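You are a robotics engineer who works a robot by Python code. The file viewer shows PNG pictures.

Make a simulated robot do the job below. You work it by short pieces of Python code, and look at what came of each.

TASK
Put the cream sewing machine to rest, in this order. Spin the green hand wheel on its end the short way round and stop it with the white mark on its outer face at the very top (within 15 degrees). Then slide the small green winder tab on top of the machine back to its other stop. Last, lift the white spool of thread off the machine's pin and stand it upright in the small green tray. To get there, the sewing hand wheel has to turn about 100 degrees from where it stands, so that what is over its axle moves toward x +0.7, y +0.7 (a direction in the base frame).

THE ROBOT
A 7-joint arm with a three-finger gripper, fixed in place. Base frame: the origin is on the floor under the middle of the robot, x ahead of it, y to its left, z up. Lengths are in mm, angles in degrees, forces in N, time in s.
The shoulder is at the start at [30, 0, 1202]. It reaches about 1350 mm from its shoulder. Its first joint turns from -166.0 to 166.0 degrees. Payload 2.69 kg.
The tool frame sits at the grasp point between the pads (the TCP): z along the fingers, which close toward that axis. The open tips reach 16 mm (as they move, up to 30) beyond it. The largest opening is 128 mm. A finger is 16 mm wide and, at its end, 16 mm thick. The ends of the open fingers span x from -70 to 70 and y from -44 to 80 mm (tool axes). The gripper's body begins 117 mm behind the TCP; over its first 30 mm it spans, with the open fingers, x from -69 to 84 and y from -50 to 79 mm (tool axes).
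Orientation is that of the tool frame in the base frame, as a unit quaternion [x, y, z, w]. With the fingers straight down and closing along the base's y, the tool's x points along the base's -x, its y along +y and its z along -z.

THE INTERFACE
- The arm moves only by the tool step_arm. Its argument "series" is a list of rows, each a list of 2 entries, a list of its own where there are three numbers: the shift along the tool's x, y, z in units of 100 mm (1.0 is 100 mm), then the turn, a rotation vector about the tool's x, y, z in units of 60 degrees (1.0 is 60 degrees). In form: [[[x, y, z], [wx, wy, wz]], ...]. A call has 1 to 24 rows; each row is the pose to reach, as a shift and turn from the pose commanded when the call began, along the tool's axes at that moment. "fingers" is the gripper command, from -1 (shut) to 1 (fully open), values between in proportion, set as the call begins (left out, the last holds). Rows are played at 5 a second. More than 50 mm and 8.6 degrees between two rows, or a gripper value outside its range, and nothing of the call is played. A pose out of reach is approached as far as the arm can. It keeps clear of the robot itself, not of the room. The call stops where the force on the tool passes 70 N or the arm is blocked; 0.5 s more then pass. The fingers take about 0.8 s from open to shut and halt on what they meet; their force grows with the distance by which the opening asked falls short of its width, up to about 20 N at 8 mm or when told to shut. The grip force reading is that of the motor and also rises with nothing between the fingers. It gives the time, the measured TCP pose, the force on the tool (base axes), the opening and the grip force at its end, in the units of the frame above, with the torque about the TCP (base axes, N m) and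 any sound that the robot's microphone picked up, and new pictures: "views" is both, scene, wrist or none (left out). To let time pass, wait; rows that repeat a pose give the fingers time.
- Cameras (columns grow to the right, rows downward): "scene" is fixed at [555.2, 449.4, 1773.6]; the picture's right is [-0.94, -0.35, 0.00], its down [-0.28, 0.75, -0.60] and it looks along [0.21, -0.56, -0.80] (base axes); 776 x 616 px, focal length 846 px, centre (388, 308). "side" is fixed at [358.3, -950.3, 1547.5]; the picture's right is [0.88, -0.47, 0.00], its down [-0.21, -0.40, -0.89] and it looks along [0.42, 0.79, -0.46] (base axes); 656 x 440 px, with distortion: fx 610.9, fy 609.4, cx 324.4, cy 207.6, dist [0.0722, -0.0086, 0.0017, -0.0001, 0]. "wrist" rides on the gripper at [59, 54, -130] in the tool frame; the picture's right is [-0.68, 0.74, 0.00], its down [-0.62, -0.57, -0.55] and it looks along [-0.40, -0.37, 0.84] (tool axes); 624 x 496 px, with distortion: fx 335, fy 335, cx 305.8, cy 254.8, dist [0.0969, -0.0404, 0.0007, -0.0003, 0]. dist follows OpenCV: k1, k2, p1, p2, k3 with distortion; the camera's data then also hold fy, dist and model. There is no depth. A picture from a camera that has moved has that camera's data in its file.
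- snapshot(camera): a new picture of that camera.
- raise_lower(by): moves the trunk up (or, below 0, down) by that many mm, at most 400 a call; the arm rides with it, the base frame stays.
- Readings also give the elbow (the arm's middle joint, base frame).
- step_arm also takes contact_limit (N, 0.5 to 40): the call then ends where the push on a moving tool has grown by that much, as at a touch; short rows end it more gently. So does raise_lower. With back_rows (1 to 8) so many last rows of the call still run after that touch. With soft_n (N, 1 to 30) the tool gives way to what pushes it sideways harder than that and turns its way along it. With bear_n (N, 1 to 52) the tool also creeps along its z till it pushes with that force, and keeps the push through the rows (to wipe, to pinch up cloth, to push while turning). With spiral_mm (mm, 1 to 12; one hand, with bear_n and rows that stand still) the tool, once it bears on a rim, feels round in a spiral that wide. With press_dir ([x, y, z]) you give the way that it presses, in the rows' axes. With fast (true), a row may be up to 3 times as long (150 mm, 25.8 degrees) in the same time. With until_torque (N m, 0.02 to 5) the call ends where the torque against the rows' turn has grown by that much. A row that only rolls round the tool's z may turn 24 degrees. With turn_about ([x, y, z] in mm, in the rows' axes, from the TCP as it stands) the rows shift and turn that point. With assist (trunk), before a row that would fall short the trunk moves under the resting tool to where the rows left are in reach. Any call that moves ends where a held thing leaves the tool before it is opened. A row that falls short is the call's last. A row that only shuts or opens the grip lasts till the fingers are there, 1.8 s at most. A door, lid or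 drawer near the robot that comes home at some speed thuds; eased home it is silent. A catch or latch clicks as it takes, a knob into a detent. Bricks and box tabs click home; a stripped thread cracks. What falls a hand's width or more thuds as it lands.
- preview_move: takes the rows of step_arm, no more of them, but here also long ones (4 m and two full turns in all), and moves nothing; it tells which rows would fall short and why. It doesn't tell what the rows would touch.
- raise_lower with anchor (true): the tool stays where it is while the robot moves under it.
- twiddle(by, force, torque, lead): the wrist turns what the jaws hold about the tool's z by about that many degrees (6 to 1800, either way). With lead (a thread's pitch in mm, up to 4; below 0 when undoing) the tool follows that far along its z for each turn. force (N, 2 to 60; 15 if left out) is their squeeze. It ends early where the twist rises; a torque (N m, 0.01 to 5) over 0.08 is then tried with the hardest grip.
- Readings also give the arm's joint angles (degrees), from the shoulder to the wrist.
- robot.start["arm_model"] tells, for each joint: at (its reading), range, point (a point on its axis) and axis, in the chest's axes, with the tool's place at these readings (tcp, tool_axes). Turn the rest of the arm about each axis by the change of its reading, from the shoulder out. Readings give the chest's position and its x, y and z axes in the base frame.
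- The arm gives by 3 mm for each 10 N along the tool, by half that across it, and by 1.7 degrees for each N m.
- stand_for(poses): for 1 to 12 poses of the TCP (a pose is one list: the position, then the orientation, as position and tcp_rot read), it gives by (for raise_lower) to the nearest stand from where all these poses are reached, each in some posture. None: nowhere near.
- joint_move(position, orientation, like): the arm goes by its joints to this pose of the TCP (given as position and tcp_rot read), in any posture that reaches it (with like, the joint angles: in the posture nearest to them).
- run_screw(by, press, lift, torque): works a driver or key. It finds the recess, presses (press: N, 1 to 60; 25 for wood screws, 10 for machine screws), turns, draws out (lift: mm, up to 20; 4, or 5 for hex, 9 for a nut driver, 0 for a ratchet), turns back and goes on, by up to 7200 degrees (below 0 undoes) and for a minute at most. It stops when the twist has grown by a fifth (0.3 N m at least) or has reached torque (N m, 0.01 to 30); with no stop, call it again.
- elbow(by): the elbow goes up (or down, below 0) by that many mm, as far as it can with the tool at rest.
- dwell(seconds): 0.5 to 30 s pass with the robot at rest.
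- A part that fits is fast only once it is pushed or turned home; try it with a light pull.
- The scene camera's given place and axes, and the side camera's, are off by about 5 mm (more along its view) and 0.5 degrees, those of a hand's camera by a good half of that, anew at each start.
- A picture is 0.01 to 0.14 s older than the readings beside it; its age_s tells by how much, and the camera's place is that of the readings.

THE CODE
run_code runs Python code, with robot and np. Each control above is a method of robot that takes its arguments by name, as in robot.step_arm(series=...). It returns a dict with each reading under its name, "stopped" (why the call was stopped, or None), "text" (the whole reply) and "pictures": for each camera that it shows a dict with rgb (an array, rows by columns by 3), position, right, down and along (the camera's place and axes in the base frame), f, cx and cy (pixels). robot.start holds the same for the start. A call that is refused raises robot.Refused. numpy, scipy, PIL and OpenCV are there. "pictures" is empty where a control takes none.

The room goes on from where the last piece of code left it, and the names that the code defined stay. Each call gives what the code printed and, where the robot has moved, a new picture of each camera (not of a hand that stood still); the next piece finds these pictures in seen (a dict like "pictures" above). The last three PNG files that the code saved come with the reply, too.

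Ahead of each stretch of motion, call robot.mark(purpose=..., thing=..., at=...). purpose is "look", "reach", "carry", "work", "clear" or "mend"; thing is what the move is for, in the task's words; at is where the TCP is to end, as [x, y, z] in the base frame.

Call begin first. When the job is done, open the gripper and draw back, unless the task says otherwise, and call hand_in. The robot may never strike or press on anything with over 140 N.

Request:
begin()

```text
The code runs in /workdir/runs/start0.
t: 0.0
position: [580.6, -443.7, 1322.7]
tcp_rot: [0.001, 1.0, 0.001, 0.001]
ft_force: [-0.6, -0.1, 0.2]
moment: [0.01, 0.01, -0.02]
gripper_width: 127.9
finger_force: 0.1
joint angles: [38.8, 10.7, 13.9, 81.9, 0.0, 73.5, -38.8]
elbow: [192.4, -130.1, 1702.2]
trunk travel left (down, up): [-149.0, 201.0]
chest position: [0.6, 0.5, 1201.9]
chest axes: [[1.0, 0.0001, -0.0001], [-0.0001, 1.0, 0.0], [0.0001, 0.0, 1.0]]
at 0 s; pictures: scene, wrist, side
```

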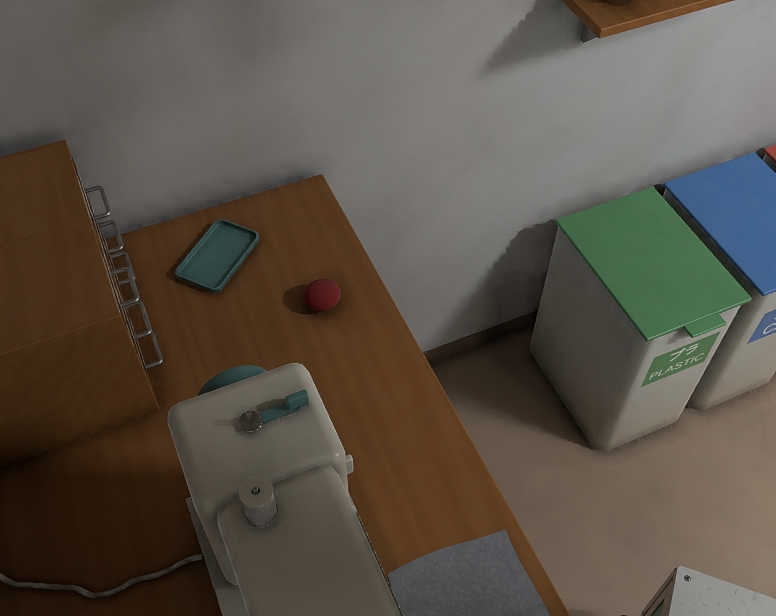

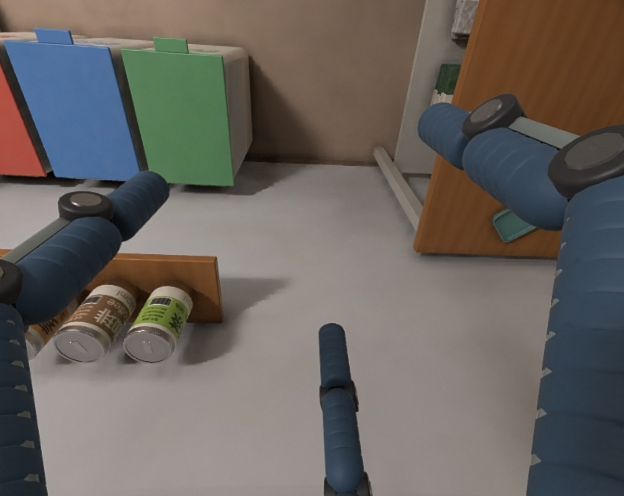

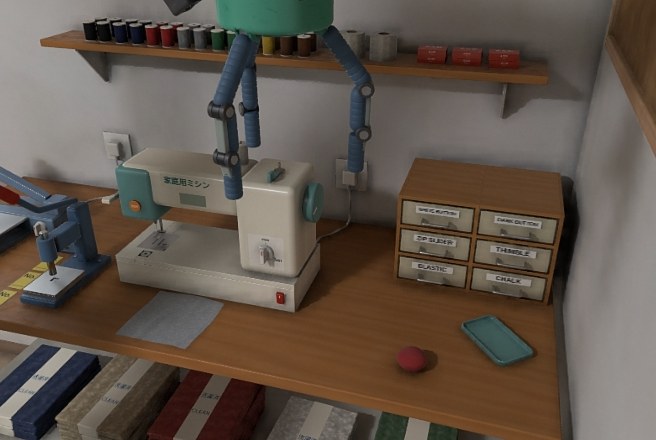

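```python
import cv2, json
from PIL import Image
s=robot.start
print(s.keys())
for k,v in s.items():
    if k not in('pictures',): print(k,v)
for k,p in s['pictures'].items():
    print(k,{a:b for a,b in p.items() if a!='rgb'}, p['rgb'].shape)
def crop(p,x0,y0,x1,y1,sc,name,gain=1.0):
    im=p['rgb'][y0:y1,x0:x1].astype(np.float32)*gain
    im=cv2.resize(np.clip(im,0,255).astype(np.uint8),None,fx=sc,fy=sc,interpolation=cv2.INTER_CUBIC)
    Image.fromarray(im).save(name)
P=s['pictures']
crop(P['scene'],150,340,390,560,4,'a.png',1.5)
crop(P['side'],200,120,360,320,5,'b.png',1.4)
```

```text
dict_keys(['stopped', 'text', 't', 'position', 'tcp_rot', 'ft_force', 'moment', 'gripper_width', 'finger_force', 'joint angles', 'elbow', 'trunk travel left (down, up)', 'chest position', 'chest axes', 'pictures', 'arm_model'])
stopped None
text t: 0.0
position: [580.6, -443.7, 1322.7]
tcp_rot: [0.001, 1.0, 0.001, 0.001]
ft_force: [-0.6, -0.1, 0.2]
moment: [0.01, 0.01, -0.02]
gripper_width: 127.9
finger_force: 0.1
joint angles: [38.8, 10.7, 13.9, 81.9, 0.0, 73.5, -38.8]
elbow: [192.4, -130.1, 1702.2]
trunk travel left (down, up): [-149.0, 201.0]
chest position: [0.6, 0.5, 1201.9]
chest axes: [[1.0, 0.0001, -0.0001], [-0.0001, 1.0, 0.0], [0.0001, 0.0, 1.0]]
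t 0.0
position [580.6, -443.7, 1322.7]
tcp_rot [0.001, 1.0, 0.001, 0.001]
ft_force [-0.6, -0.1, 0.2]
moment [0.01, 0.01, -0.02]
gripper_width 127.9
finger_force 0.1
joint angles [38.8, 10.7, 13.9, 81.9, 0.0, 73.5, -38.8]
elbow [192.4, -130.1, 1702.2]
trunk travel left (down, up) [-149.0, 201.0]
chest position [0.6, 0.5, 1201.9]
chest axes [[1.0, 0.0001, -0.0001], [-0.0001, 1.0, 0.0], [0.0001, 0.0, 1.0]]
arm_model {'at': [38.83, 10.71, 13.87, 81.92, 0.0, 73.49, -38.83], 'range': [[-164.0, 164.0], [-84.0, 118.0], [-26.0, 95.0], [2.0, 147.0], [-164.0, 164.0], [-115.0, 115.0], [-172.0, 172.0]], 'point': [[29.9, 0.0, -177.7], [29.9, 0.1, 0.3], [69.8, -32.1, 271.1], [191.0, -129.6, 503.0], [322.6, -235.5, 499.9], [581.0, -443.5, 401.6], [581.0, -443.5, 331.6]], 'axis': [[0.0001, 0.0, -1.0], [0.627, 0.779, 0.0], [0.627, 0.779, 0.0], [0.627, 0.779, 0.0], [0.7469, -0.6012, -0.2841], [0.627, 0.779, -0.0001], [0.0001, -0.0001, -1.0]], 'slides': [False, False, False, False, False, False, False], 'tcp': [581.0, -443.5, 121.6], 'tool_axes': [[-1.0, 0.0, -0.0001], [0.0, 1.0, -0.0001], [0.0001, -0.0001, -1.0]]}
scene {'position': array([ 555.2,  449.4, 1773.6]), 'right': array([-0.935 , -0.3547,  0.    ]), 'down': array([-0.283 ,  0.7458, -0.6031]), 'along': array([ 0.2139, -0.5639, -0.7977]), 'f': 846.2, 'cx': 388.0, 'cy': 308.0, 'age_s': 0.124} (616, 776, 3)
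wrist {'position': array([ 522.9, -388.5, 1452.6]), 'right': array([ 6.766e-01,  7.363e-01, -4.000e-04]), 'down': array([ 0.6152, -0.5652,  0.5496]), 'along': array([ 0.4045, -0.372 , -0.8355]), 'f': 335.0, 'cx': 305.8, 'cy': 254.8, 'fy': 335.0, 'dist': array([ 0.0969, -0.0404,  0.0007, -0.0003,  0.    ]), 'model': 'radial', 'age_s': 0.126} (496, 624, 3)
side {'position': array([ 358.3, -950.3, 1547.5]), 'right': array([ 0.8835, -0.4685,  0.    ]), 'down': array([-0.2133, -0.4022, -0.8904]), 'along': array([ 0.4171,  0.7866, -0.4553]), 'f': 610.9, 'cx': 324.4, 'cy': 207.6, 'fy': 609.4, 'dist': array([ 0.0722, -0.0086,  0.0017, -0.0001,  0.    ]), 'model': 'radial', 'age_s': 0.111} (440, 656, 3)
at 0 s; pictures: a.png, b.png
```

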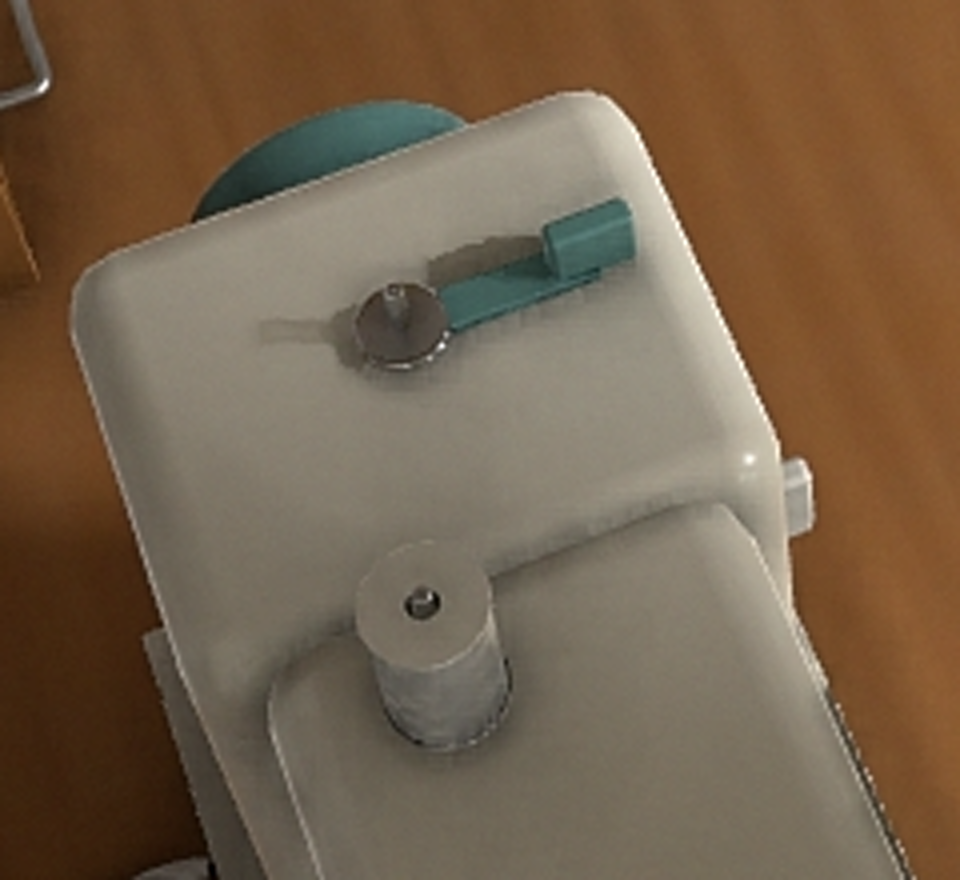

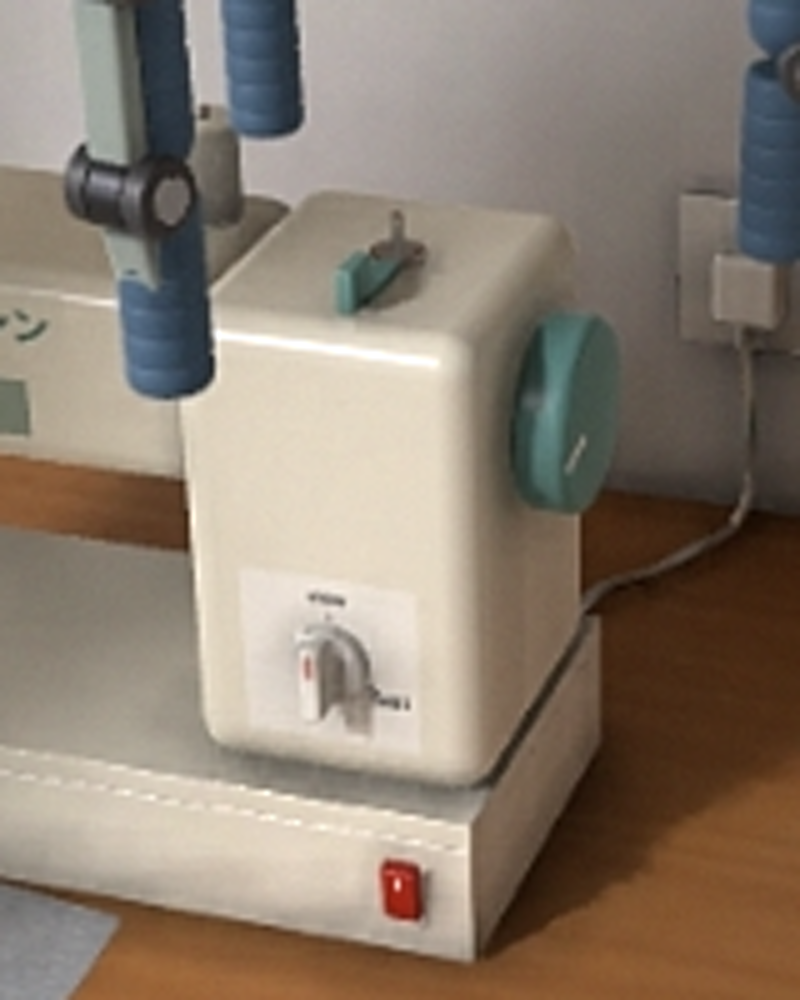

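```python
from scipy.spatial.transform import Rotation as Rot
np.set_printoptions(precision=2,suppress=True)
def K(p): return np.array([[p['f'],0,p['cx']],[0,p.get('fy',p['f']),p['cy']],[0,0,1.]])
def D(p): return np.array(p.get('dist',np.zeros(5)),float)
def RM(p): return np.array([p['right'],p['down'],p['along']],float)
def ray(p,u,v):
    x=cv2.undistortPoints(np.array([[[u,v]]],float),K(p),D(p))[0,0]
    d=RM(p).T@np.array([x[0],x[1],1.]); return np.array(p['position'],float),d/np.linalg.norm(d)
def proj(p,X):
    X=np.atleast_2d(np.array(X,float)); c=(X-np.array(p['position']))@RM(p).T
    return cv2.projectPoints(c,np.zeros(3),np.zeros(3),K(p),D(p))[0][:,0]
def tri(*obs):
    A=np.zeros((3,3));b=np.zeros(3);rs=[]
    for p,u,v in obs:
        o,d=ray(p,u,v);M=np.eye(3)-np.outer(d,d);A+=M;b+=M@o;rs.append((o,M))
    X=np.linalg.solve(A,b); return X,[round(float(np.linalg.norm(M@(X-o))),1) for o,M in rs]
def onz(p,u,v,z):
    o,d=ray(p,u,v); return o+d*(z-o[2])/d[2]
def onplane(p,u,v,p0,n):
    o,d=ray(p,u,v); return o+d*((np.array(p0)-o)@n)/(d@n)
S0,D0,W0=P['scene'],P['side'],P['wrist']
a=lambda x,y:(S0,150+(x+.5)/4-.5,340+(y+.5)/4-.5)
b=lambda x,y:(D0,200+(x+.5)/5-.5,120+(y+.5)/5-.5)
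print('spindle tip',tri(a(395,293),b(397,213)))
print('disc',tri(a(401,325),b(397,250)))
print('pin top',tri(a(422,596),b(204,108)))
print('ball',tri((S0,322.5,295),(D0,411.5,358.5)))
print('tab top front',tri(a(626,204),b(343,268)))
crop(S0,160,200,360,330,5,'a.png',1.6)
crop(D0,380,290,570,400,5,'b.png',1.5)
crop(D0,250,150,340,235,11,'c.png',1.3)
```

```text
spindle tip (array([ 822.07,  114.54, 1062.48]), [4.4, 4.4])
disc (array([ 822.17,  114.62, 1046.23]), [5.1, 5.1])
pin top (array([ 771.3 ,  193.75, 1090.67]), [5.1, 5.1])
ball (array([ 919.7 , -241.03,  778.42]), [2.2, 2.2])
tab top front (array([ 780.11,   72.24, 1062.95]), [4.5, 4.5])
at 0 s; pictures: a.png, b.png, c.png
```

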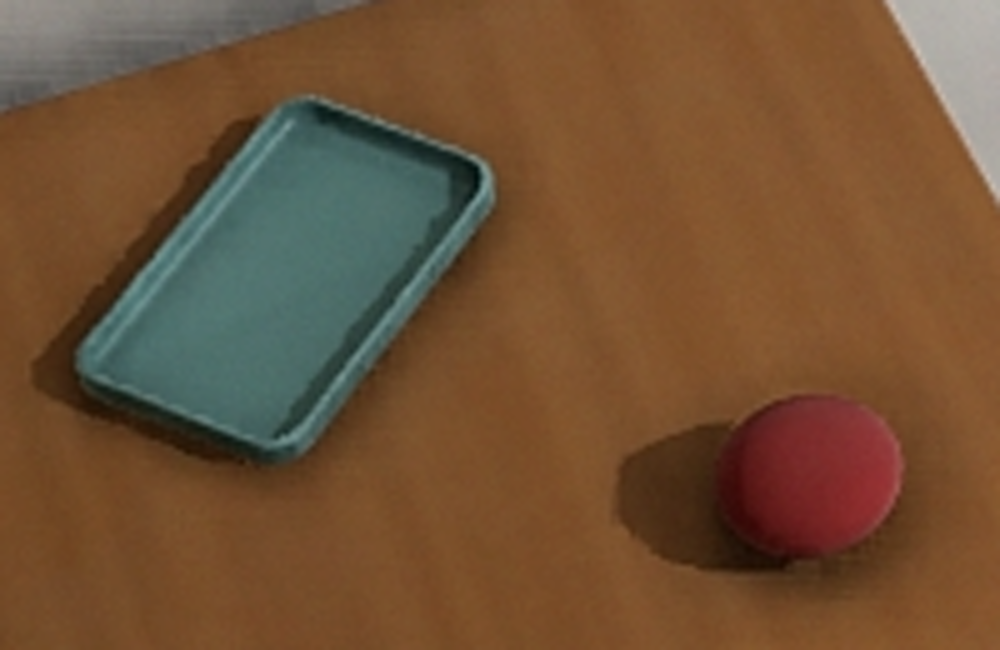

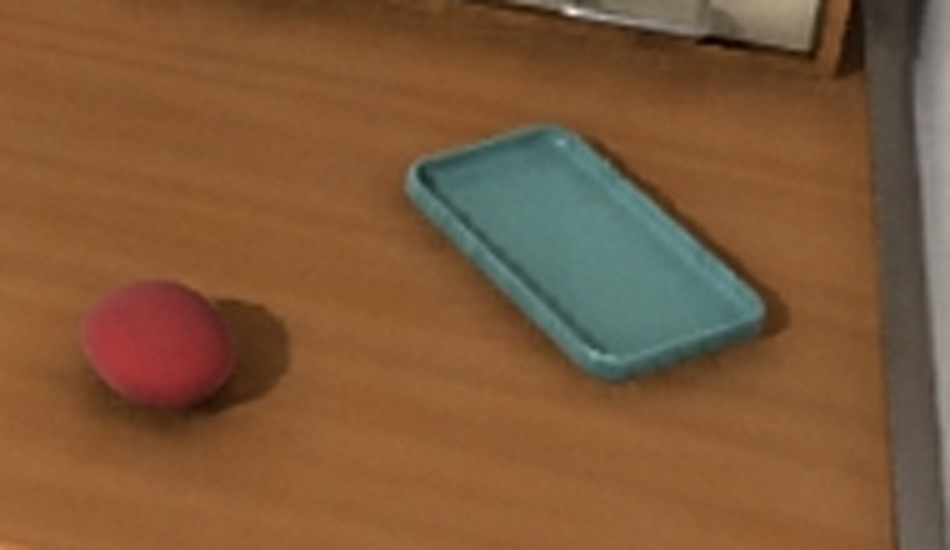

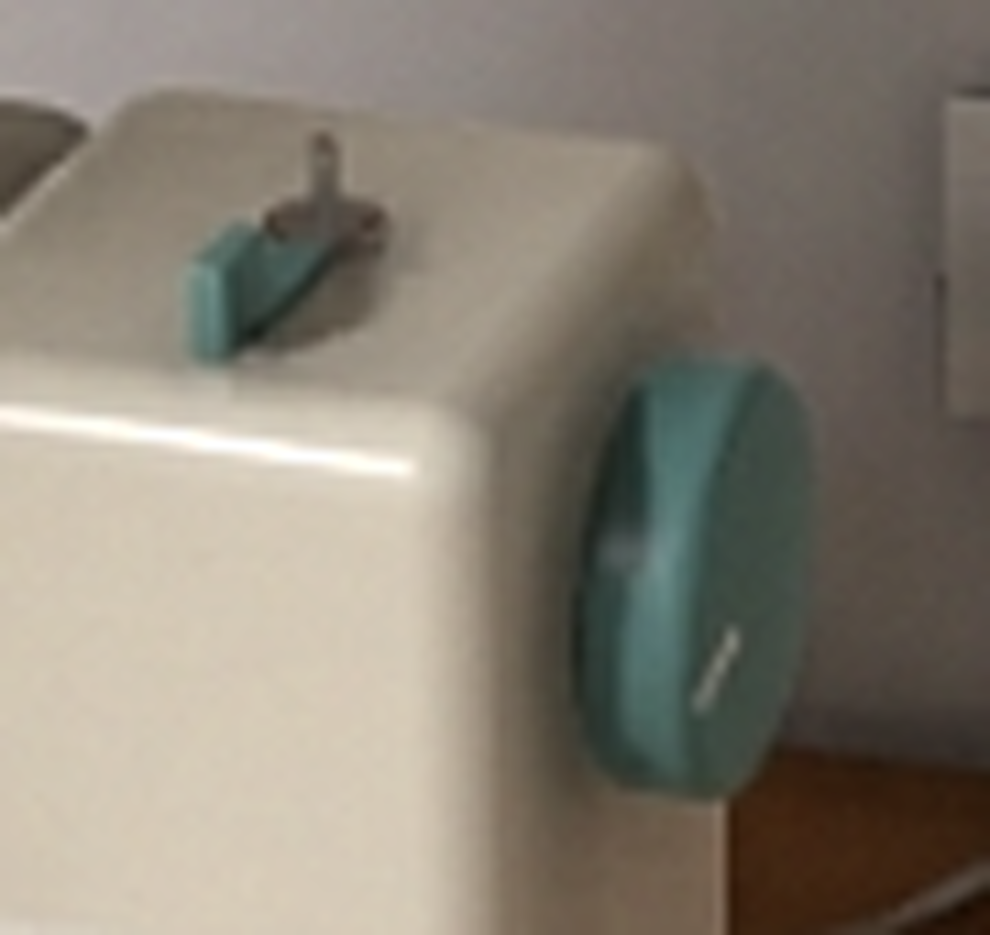

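```python
a2=lambda x,y:(S0,160+(x+.5)/5-.5,200+(y+.5)/5-.5)
b2=lambda x,y:(D0,380+(x+.5)/5-.5,290+(y+.5)/5-.5)
for n,pa,pb in [('c1',(300,97),(762,303)),('c2',(490,170),(605,365)),('c3',(285,448),(410,170)),('c4',(80,365),(555,126))]:
    print(n,tri(a2(*pa),b2(*pb)))
print('table corner',tri((S0,322.5,175),(W0,414.5,251)))
for z in (750,760):
    e1=onz(S0,322.5,175,z);e2=onz(S0,566,612,z);e3=onz(S0,125,233,z)
    print(z,e1,e2,e3,np.degrees(np.arctan2(*(e1-e2)[1::-1])),np.degrees(np.arctan2(*(e3-e1)[1::-1])))
# machine top edges
for n,p1,p2 in [('end',(110,255),(560,95)),('front',(640,135),(778,440)),('back',(75,335),(215,735)),('strip',(452,330),(600,277)),('armfront',(760,560),(905,870))]:
    e1=onz(*a(*p1),1040);e2=onz(*a(*p2),1040)
    print(n,e1,e2,np.degrees(np.arctan2(*(e1-e2)[1::-1])))
for n,p1,p2 in [('basefront',(120,281),(294.5,311.8)),('baseend',(294.5,311.8),(320,267))]:
    e1=onz(D0,*p1,755);e2=onz(D0,*p2,755)
    print(n,e1,e2,np.degrees(np.arctan2(*(e2-e1)[1::-1])))
print('drawer box', tri((S0,66,141),(D0,563,217)), tri((S0,159,409),(D0,393,279)), tri((S0,122,316),(D0,397,194)))
crop(D0,0,0,656,440,2,'a.png',1.3)
crop(S0,0,100,450,616,2,'b.png',1.6)
crop(S0,225,380,320,440,11,'c.png',1.6)
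```

```text
c1 (array([1135.53, -324.6 ,  777.6 ]), [2.3, 2.3])
c2 (array([1065.16, -320.18,  773.38]), [3.9, 3.9])
c3 (array([1074.14, -197.34,  773.86]), [2.9, 2.9])
c4 (array([1145.96, -202.45,  775.12]), [3.9, 3.9])
table corner (array([1032.61, -495.42,  756.69]), [1.1, 1.1])
750 [1036.85 -502.49  750.  ] [469.98  75.45 750.  ] [1283.56 -265.45  750.  ] -45.5536410173959 43.85474081164101
760 [1032.15 -493.19  760.  ] [470.82  79.1  760.  ] [1276.45 -258.47  760.  ] -45.55364101739589 43.854740811641
end [ 906.89  117.67 1040.  ] [ 821.66   34.16 1040.  ] 44.41702252673668
front [ 797.3    38.04 1040.  ] [ 730.73  105.97 1040.  ] -45.576810774963285
back [ 903.68  140.8  1040.  ] [ 821.95  220.58 1040.  ] -44.308794686862825
strip [ 817.47  106.6  1040.  ] [ 789.57   79.94 1040.  ] 43.69315351340403
armfront [ 722.61  136.54 1040.  ] [ 663.5   194.21 1040.  ] -44.294472935094426
basefront [497.8  311.77 755.  ] [799.06  16.92 755.  ] -44.38341848828202
baseend [799.06  16.92 755.  ] [928.53 147.55 755.  ] 45.253478813356715
drawer box (array([1281.21, -220.85,  979.77]), [4.3, 4.3]) (array([1051.55,   12.39,  765.61]), [5.2, 5.2]) (array([1047.86,   13.08,  982.56]), [4.1, 4.1])
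at 0 s; pictures: a.png, b.png, c.png
```

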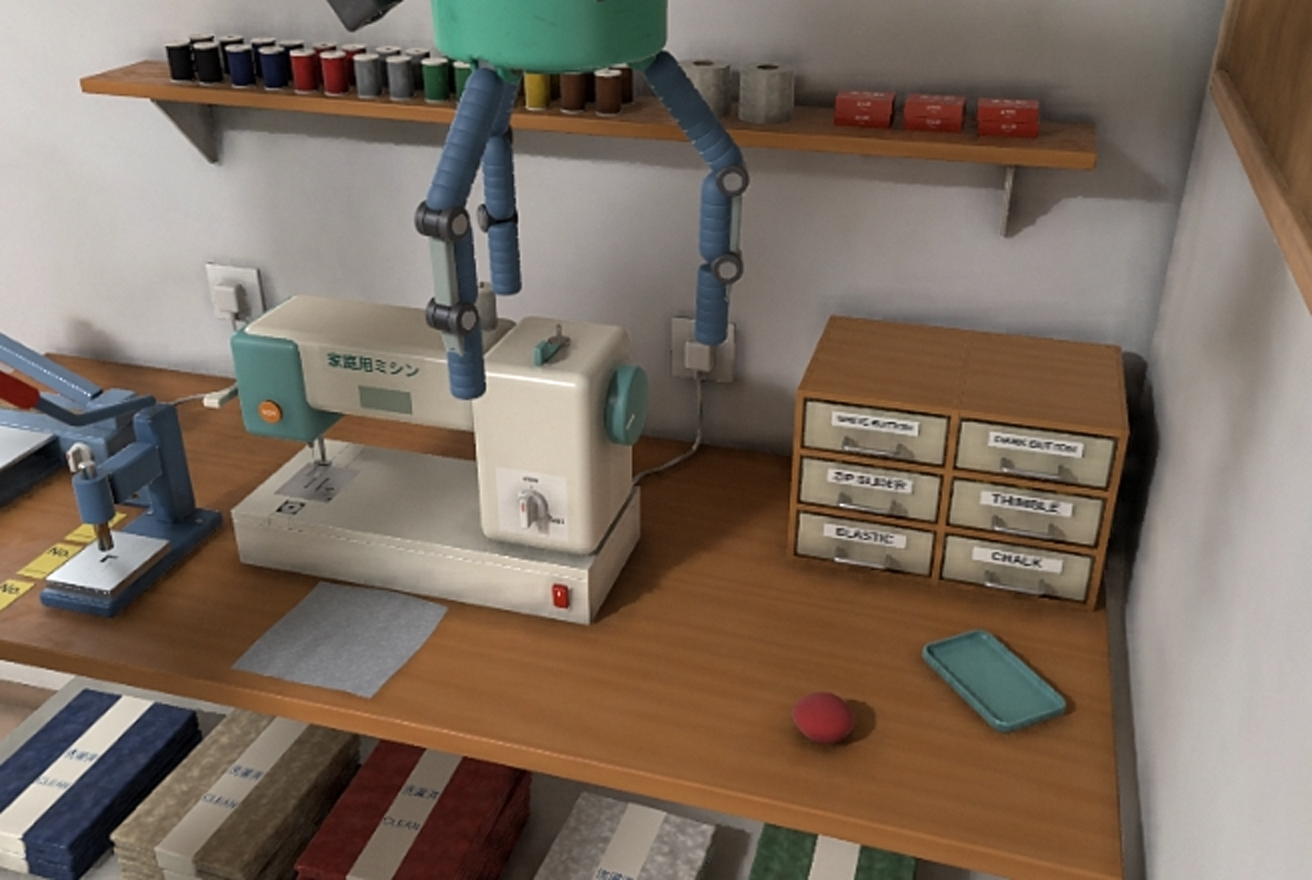

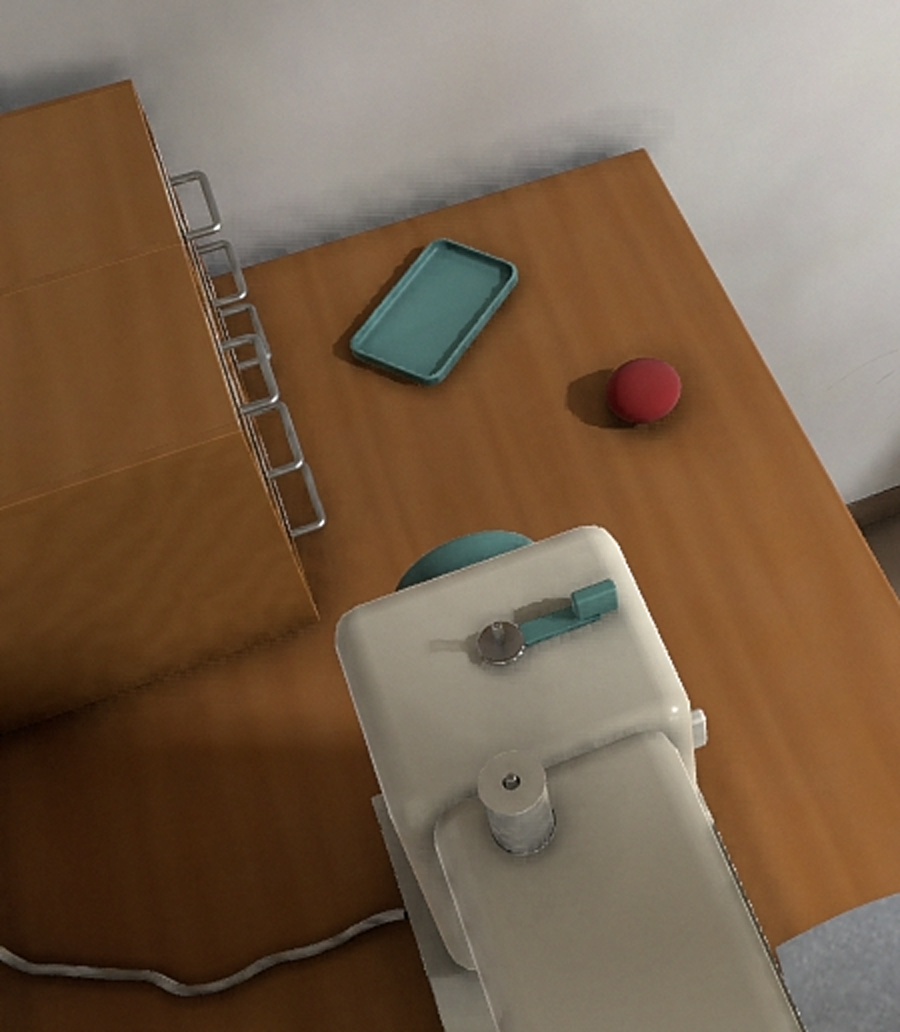

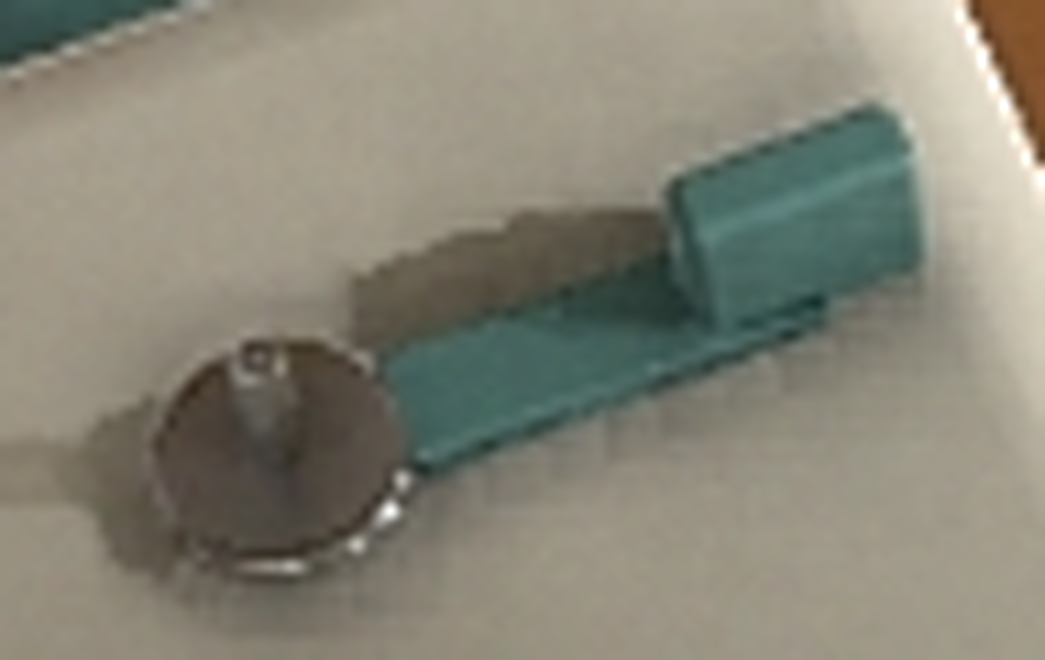

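```python
from scipy.optimize import least_squares
hd=np.radians(-45.2)
U=np.array([np.cos(hd),np.sin(hd),0]);V=np.array([-np.sin(hd),np.cos(hd),0]);Z=np.array([0,0,1.])
M=np.array([U,V,Z])
uvz=lambda X:M@np.array(X,float)
xyz=lambda q:M.T@np.array(q,float)
c=lambda x,y:(D0,250+(x+.5)/11-.5,150+(y+.5)/11-.5)
sp=uvz(tri(a(395,293),b(397,213))[0]);print('spindle',sp, uvz(onplane(*b(397,213),xyz(sp),V)))
print('face centre',uvz(onplane(*c(750,580),xyz(sp),V)))
fc=onplane(*c(750,580),xyz(sp),V)
for pt in [(765,365),(815,500),(715,798),(688,660),(735,632),(700,712)]:
    print(pt,uvz(onplane(*c(*pt),fc,U))-uvz(fc))
print('inner centre',uvz(onplane(*c(637,572),xyz(sp),V)))
print('shelf R',uvz(tri((S0,599,34),(W0,217,257))[0]))
print('back wall',uvz(onz(D0,365,225,760)))
for vv in (850,900,950): print('shelf',uvz(onplane(D0,548,77,xyz([0,vv,0]),V)))
# fingertips in the side and wrist pictures
R0=Rot.from_quat(s['tcp_rot']).as_matrix();p0=np.array(s['position'])
for ang in (90,-30,210):
    t=np.array([72*np.cos(np.radians(ang)),72*np.sin(np.radians(ang)),16])
    print(ang,proj(D0,p0+R0@t),proj(W0,p0+R0@t))
def rows_for(poses,p,R):
    out=[]
    for q,Q in poses:
        out.append([list(map(float,R.T@(np.array(q)-p)/100)),list(map(float,np.degrees(Rot.from_matrix(R.T@Q).as_rotvec())/60))])
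    return out
def wheel_pose(C,phi,tilt=15,third=-30,r=56,back=0,zc=12):
    ph=np.radians(phi);t=np.radians(tilt)
    rad=-V*np.cos(ph)+Z*np.sin(ph)
    z=-np.cos(t)*rad-np.sin(t)*U; o=np.cos(t)*U-np.sin(t)*rad
    B=np.array([o,np.cross(z,o),z]).T
    R=B@Rot.from_euler('z',-third,degrees=True).as_matrix()
    return C+o*r/2-z*(zc+back),R
C=fc-11*U;print(C)
# axial grip in reach?
za=-U;Ra=np.array([Z,np.cross(za,Z),za]).T
print('axial',robot.stand_for(poses=[list(map(float,C))+list(map(float,Rot.from_matrix(Ra).as_quat()))])['text'])
for third in (-30,90):
    poses=[wheel_pose(C,0,third=third,back=100)]+[wheel_pose(C,ph,third=third) for ph in range(0,101,20)]
    print(third,robot.preview_move(series=rows_for(poses,p0,R0))['text'])
```

```text
spindle [ 497.98  664.02 1062.48] [ 493.75  664.02 1059.6 ]
face centre [576.79 664.02 979.73]
(765, 365) [ 0.    9.84 40.44]
(815, 500) [ 0.   41.2  -2.27]
(715, 798) [ -0.   -22.11 -35.47]
(688, 660) [  0.   -37.25   1.3 ]
(735, 632) [ 0.   -9.32 -6.51]
(700, 712) [ -0.   -30.56 -12.89]
inner centre [554.26 664.02 978.09]
shelf R [ 952.22  -32.12 1000.1 ]
back wall [604.12 989.46 760.  ]
shelf [ 990.21  850.   1226.39]
shelf [ 992.72  900.   1213.7 ]
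shelf [ 995.22  950.   1201.02]
90 [[255.06 146.47]] [[433.19 121.51]]
-30 [[235.69 197.73]] [[149.9  184.37]]
210 [[356.08 171.36]] [[328.93 329.42]]
[869.85  66.42 979.73]
axial by: None
-30 would fall short: row 1, 2, 3 (row 1: joint 3, 7 at its end (1 is at the shoulder); short by 133.0 mm and 31.0 degrees; another posture of the arm reaches the last pose; with assist the robot looks for a place from which the rows are in reach)
90 every row is in reach
at 0 s; pictures: scene, wrist, side
```

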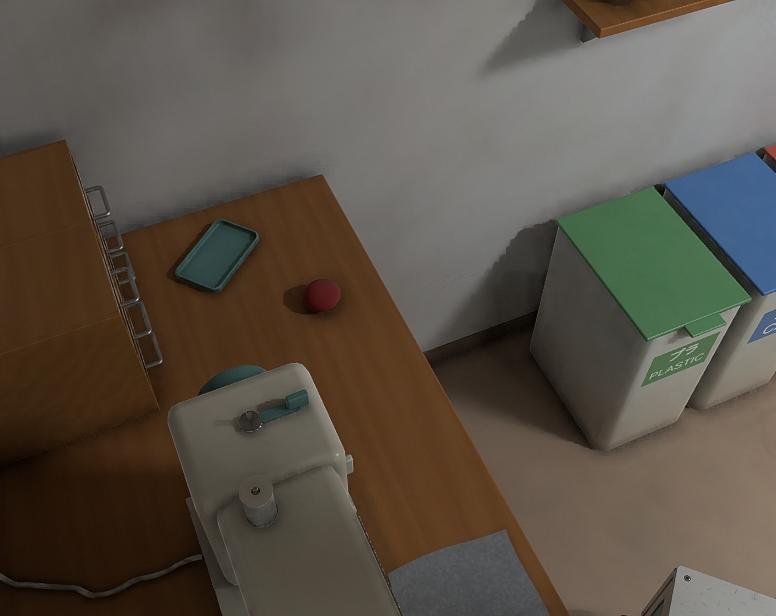

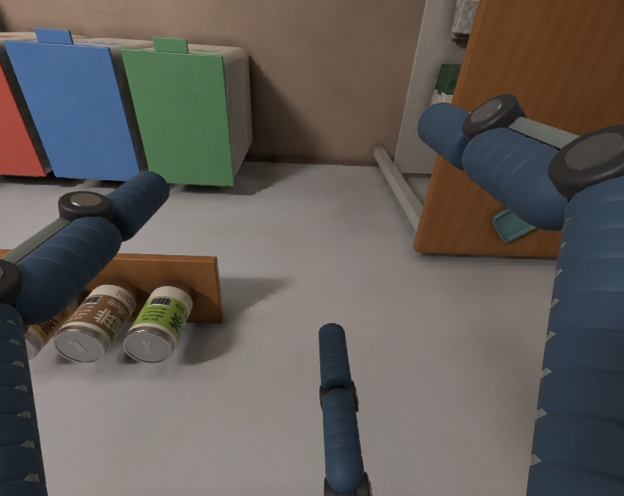

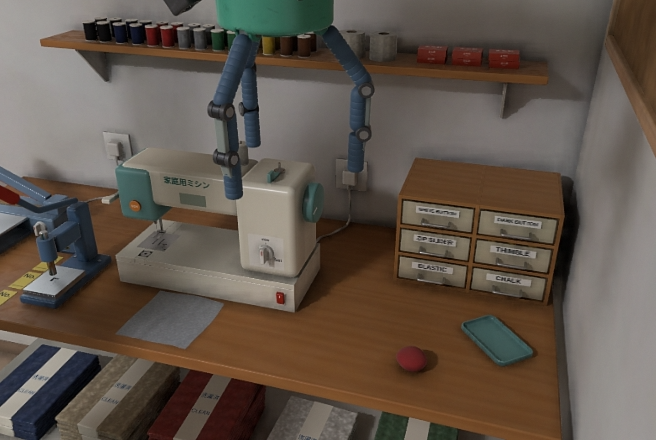

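```python
from scipy.spatial.transform import Slerp
am=s['arm_model'];AT=np.array(am['at']);PT=np.array(am['point']);AX=np.array(am['axis']);AX/=np.linalg.norm(AX,axis=1)[:,None];RG=np.array(am['range'])
def fk(q,chest=np.array(s['chest position'])):
    R=np.eye(3);t=np.zeros(3);pts=[];axs=[]
    for i in range(7):
        pts.append(R@PT[i]+t+chest);axs.append(R@AX[i])
        Ri=Rot.from_rotvec(AX[i]*np.radians(q[i]-AT[i])).as_matrix()
        t=R@(PT[i]-Ri@PT[i])+t;R=R@Ri
    return R@np.array(am['tcp'])+t+chest,R@np.array(am['tool_axes']).T,np.array(pts),np.array(axs)
def ik(q,p,Q):
    q=np.array(q,float)
    for it in range(80):
        x,R,pts,axs=fk(q)
        e=np.r_[(p-x)/300,Rot.from_matrix(Q@R.T).as_rotvec()]
        if np.linalg.norm(e)<1e-4:break
        J=np.array([np.r_[np.cross(axs[i],x-pts[i])/300,axs[i]] for i in range(7)]).T
        dq=J.T@np.linalg.solve(J@J.T+1e-3*np.eye(6),e)
        q=np.clip(q+np.degrees(dq)*min(1,0.2/np.abs(dq).max()),RG[:,0],RG[:,1])
    return q,np.linalg.norm(e)
def line(A,B,n,ease=False):
    sl=Slerp([0,1],Rot.from_matrix([A[1],B[1]]));out=[]
    for i in range(1,n+1):
        t=i/n
        if ease:t=0.5*t+0.5*(3*t*t-2*t**3)
        out.append((np.array(A[0])*(1-t)+np.array(B[0])*t,sl(min(t,1)).as_matrix()))
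    return out
def sim(q,poses,every=3):
    for i,(p,Q) in enumerate(poses):
        q,e=ik(q,p,Q)
        if i%every==every-1 or i==len(poses)-1: print(i,q.round(0),round(e,3),'tcp',uvz(p).round(0),'wrist',uvz(fk(q)[2][5]).round(0),'elb',uvz(fk(q)[2][3]).round(0))
    return q
pre=wheel_pose(C,0,third=90,back=130)
print(np.degrees(Rot.from_matrix(R0.T@pre[1]).magnitude()))
q=sim(s['joint angles'],line((p0,R0),pre,24))
q=sim(q,line(pre,wheel_pose(C,0,third=90),3))
q=sim(q,[wheel_pose(C,ph,third=90) for ph in range(5,106,5)])
```

```text
138.6144325176117
2 [ 37.  17.  14.  78.   6.  82. -27.] 0.0 tcp [ 712.  154. 1280.] wrist [ 771.  131. 1553.] elb [ 281.   60. 1678.]
5 [ 36.  24.  14.  75.  15.  89. -16.] 0.0 tcp [ 700.  208. 1237.] wrist [ 810.  153. 1488.] elb [ 331.   73. 1646.]
8 [35. 29. 15. 74. 25. 92. -5.] 0.0 tcp [ 689.  262. 1194.] wrist [ 836.  167. 1413.] elb [ 372.   85. 1611.]
11 [34. 33. 16. 74. 37. 93.  4.] 0.0 tcp [ 677.  317. 1151.] wrist [ 845.  179. 1328.] elb [ 406.   95. 1575.]
14 [34. 37. 19. 76. 49. 93. 11.] 0.0 tcp [ 665.  371. 1108.] wrist [ 835.  190. 1238.] elb [ 432.  107. 1540.]
17 [32. 40. 21. 78. 63. 91. 17.] 0.0 tcp [ 653.  425. 1065.] wrist [ 807.  206. 1147.] elb [ 452.  123. 1504.]
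20 [30. 43. 24. 81. 78. 89. 21.] 0.0 tcp [ 641.  480. 1023.] wrist [ 762.  230. 1059.] elb [ 465.  146. 1467.]
23 [26. 47. 27. 83. 94. 88. 24.] 0.0 tcp [630. 534. 980.] wrist [702. 264. 980.] elb [ 471.  182. 1428.]
2 [ 16.  48.  26.  80. 103.  84.  25.] 0.0 tcp [596. 660. 980.] wrist [668. 389. 980.] elb [ 441.  260. 1419.]
2 [15. 43. 23. 84. 96. 70. 34.] 0.0 tcp [596. 660. 981.] wrist [ 668.  399. 1051.] elb [ 418.  253. 1472.]
5 [13. 40. 20. 86. 84. 58. 48.] 0.0 tcp [596. 660. 982.] wrist [ 668.  426. 1117.] elb [ 393.  254. 1512.]
8 [11. 40. 15. 85. 67. 50. 68.] 0.0 tcp [596. 661. 983.] wrist [ 668.  470. 1174.] elb [ 372.  265. 1536.]
11 [ 7. 42. 10. 83. 46. 49. 92.] 0.0 tcp [596. 662. 983.] wrist [ 668.  527. 1218.] elb [ 358.  285. 1544.]
14 [  4.  46.   6.  78.  26.  55. 114.] 0.0 tcp [596. 663. 984.] wrist [ 668.  593. 1245.] elb [ 351.  313. 1532.]
17 [  0.  51.   2.  70.  11.  67. 129.] 0.0 tcp [596. 664. 984.] wrist [ 668.  664. 1255.] elb [ 351.  349. 1501.]
20 [ -3.  59.  -1.  60.   1.  82. 139.] 0.0 tcp [596. 665. 984.] wrist [ 668.  735. 1245.] elb [ 354.  388. 1449.]
at 0 s; pictures: none, as the robot has not moved
```

```python
cmd=[p0.copy(),R0.copy()];last=s;log=[]
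def meas(r): return np.array(r['position'],float),Rot.from_quat(r['tcp_rot']).as_matrix()
def show(r):
    p,R=meas(r)
    print('stop',r['stopped'],'| t',r['t'],'uvz',uvz(p),'F uvz',uvz(r['ft_force']),'M uvz',uvz(r['moment']),'w',r['gripper_width'],'ff',r['finger_force'],'q',r['joint angles'],'chest',r['chest position'])
    for l in r['text'].split('\n'):
        if l.split(':')[0] not in s: print('   ',l)
def go(poses,**kw):
    global last
    r=robot.step_arm(series=rows_for(poses,*cmd),**kw);last=r;log.append(r)
    if r['stopped'] is None: cmd[:]=[np.array(poses[-1][0]),poses[-1][1]]
    else: cmd[:]=meas(r)
    show(r);p,R=meas(r)
    print('   err',uvz(p-poses[-1][0]),uvz(np.degrees(Rot.from_matrix(R@poses[-1][1].T).as_rotvec())))
    return r
pre=wheel_pose(C,0,third=90,back=110)
path=line((p0,R0),pre,24,True)
robot.mark(purpose='reach',thing='green hand wheel',at=list(map(float,wheel_pose(C,0,third=90)[0])))
r1=go(path[:17],views='both')
r2=go(path[17:],views='both')
Image.fromarray(r1['pictures']['wrist']['rgb']).save('a.png')
print(r1['pictures'].keys())
```

```text
stop None | t 3.9 uvz [ 649.    441.24 1065.6 ] F uvz [-0.21  0.21  0.2 ] M uvz [-0.03 -0.01 -0.04] w 127.9 ff 0.0 q [30.8, 40.2, 21.5, 77.6, 63.5, 90.2, 17.6] chest [0.5, 0.4, 1201.9]
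    joints allow a turn about the tool's z of: [150.0, -190.0]
   err [-0.16  0.71  0.6 ] [-0.01  0.34  0.15]
stop None | t 5.9 uvz [624.79 551.96 977.1 ] F uvz [-0.07  0.21  0.  ] M uvz [ 0.   -0.01 -0.01] w 127.9 ff 0.0 q [24.2, 46.3, 27.4, 82.4, 95.4, 87.3, 23.7] chest [0.8, 0.7, 1201.9]
    joints allow a turn about the tool's z of: [150.0, -200.0]
   err [ 0.37 -1.47 -2.63] [-0.2  -0.11  0.07]
dict_keys(['scene', 'wrist'])
at 6 s; pictures: scene, wrist, side, a.png
```

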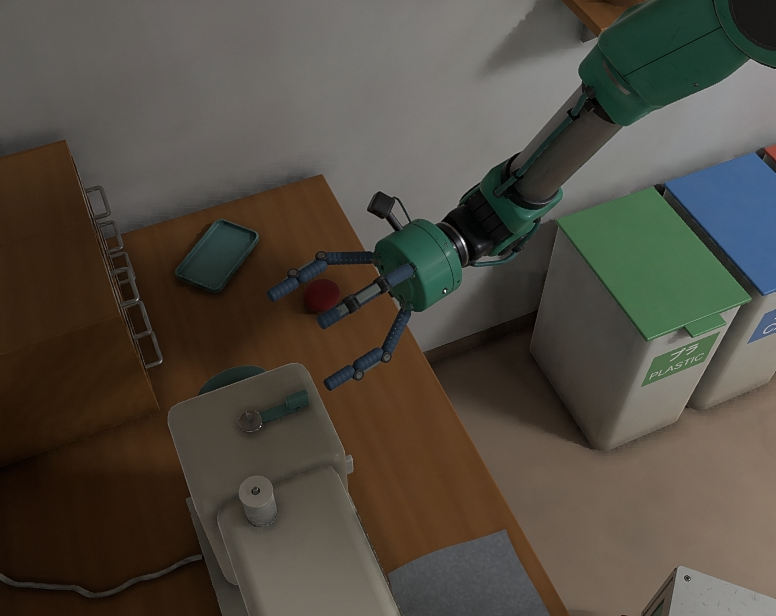

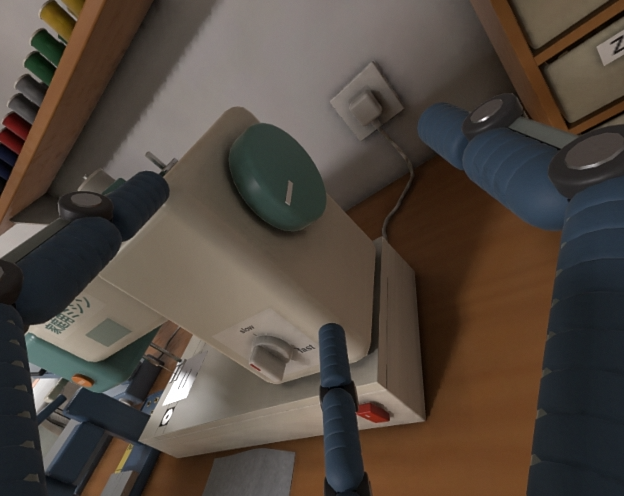

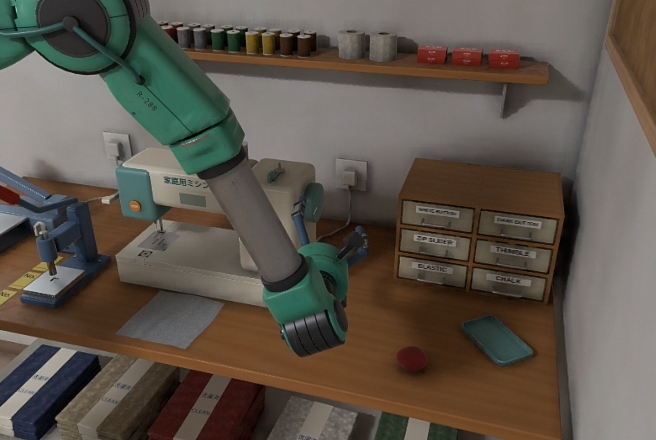

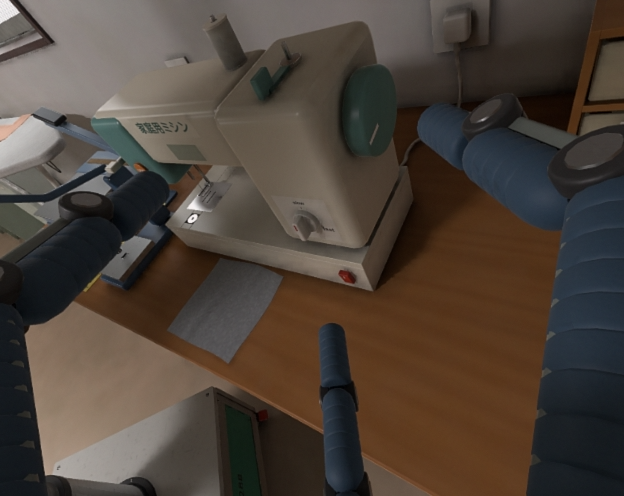

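```python
W1=r1['pictures']['wrist'];W2=seen['wrist'];S2=seen['scene'];D2=seen['side']
print(W2['position'],r2['pictures']['wrist']['position'])
crop(W1,190,0,430,300,4,'a.png',1.6)
crop(W2,130,90,350,250,5,'b.png',1.6)
crop(S2,250,180,470,410,4,'c.png',1.6)
```

```text
[ 814.2 -193.7 1037.6] [ 814.2 -193.7 1037.6]
at 6 s; pictures: a.png, b.png, c.png
```

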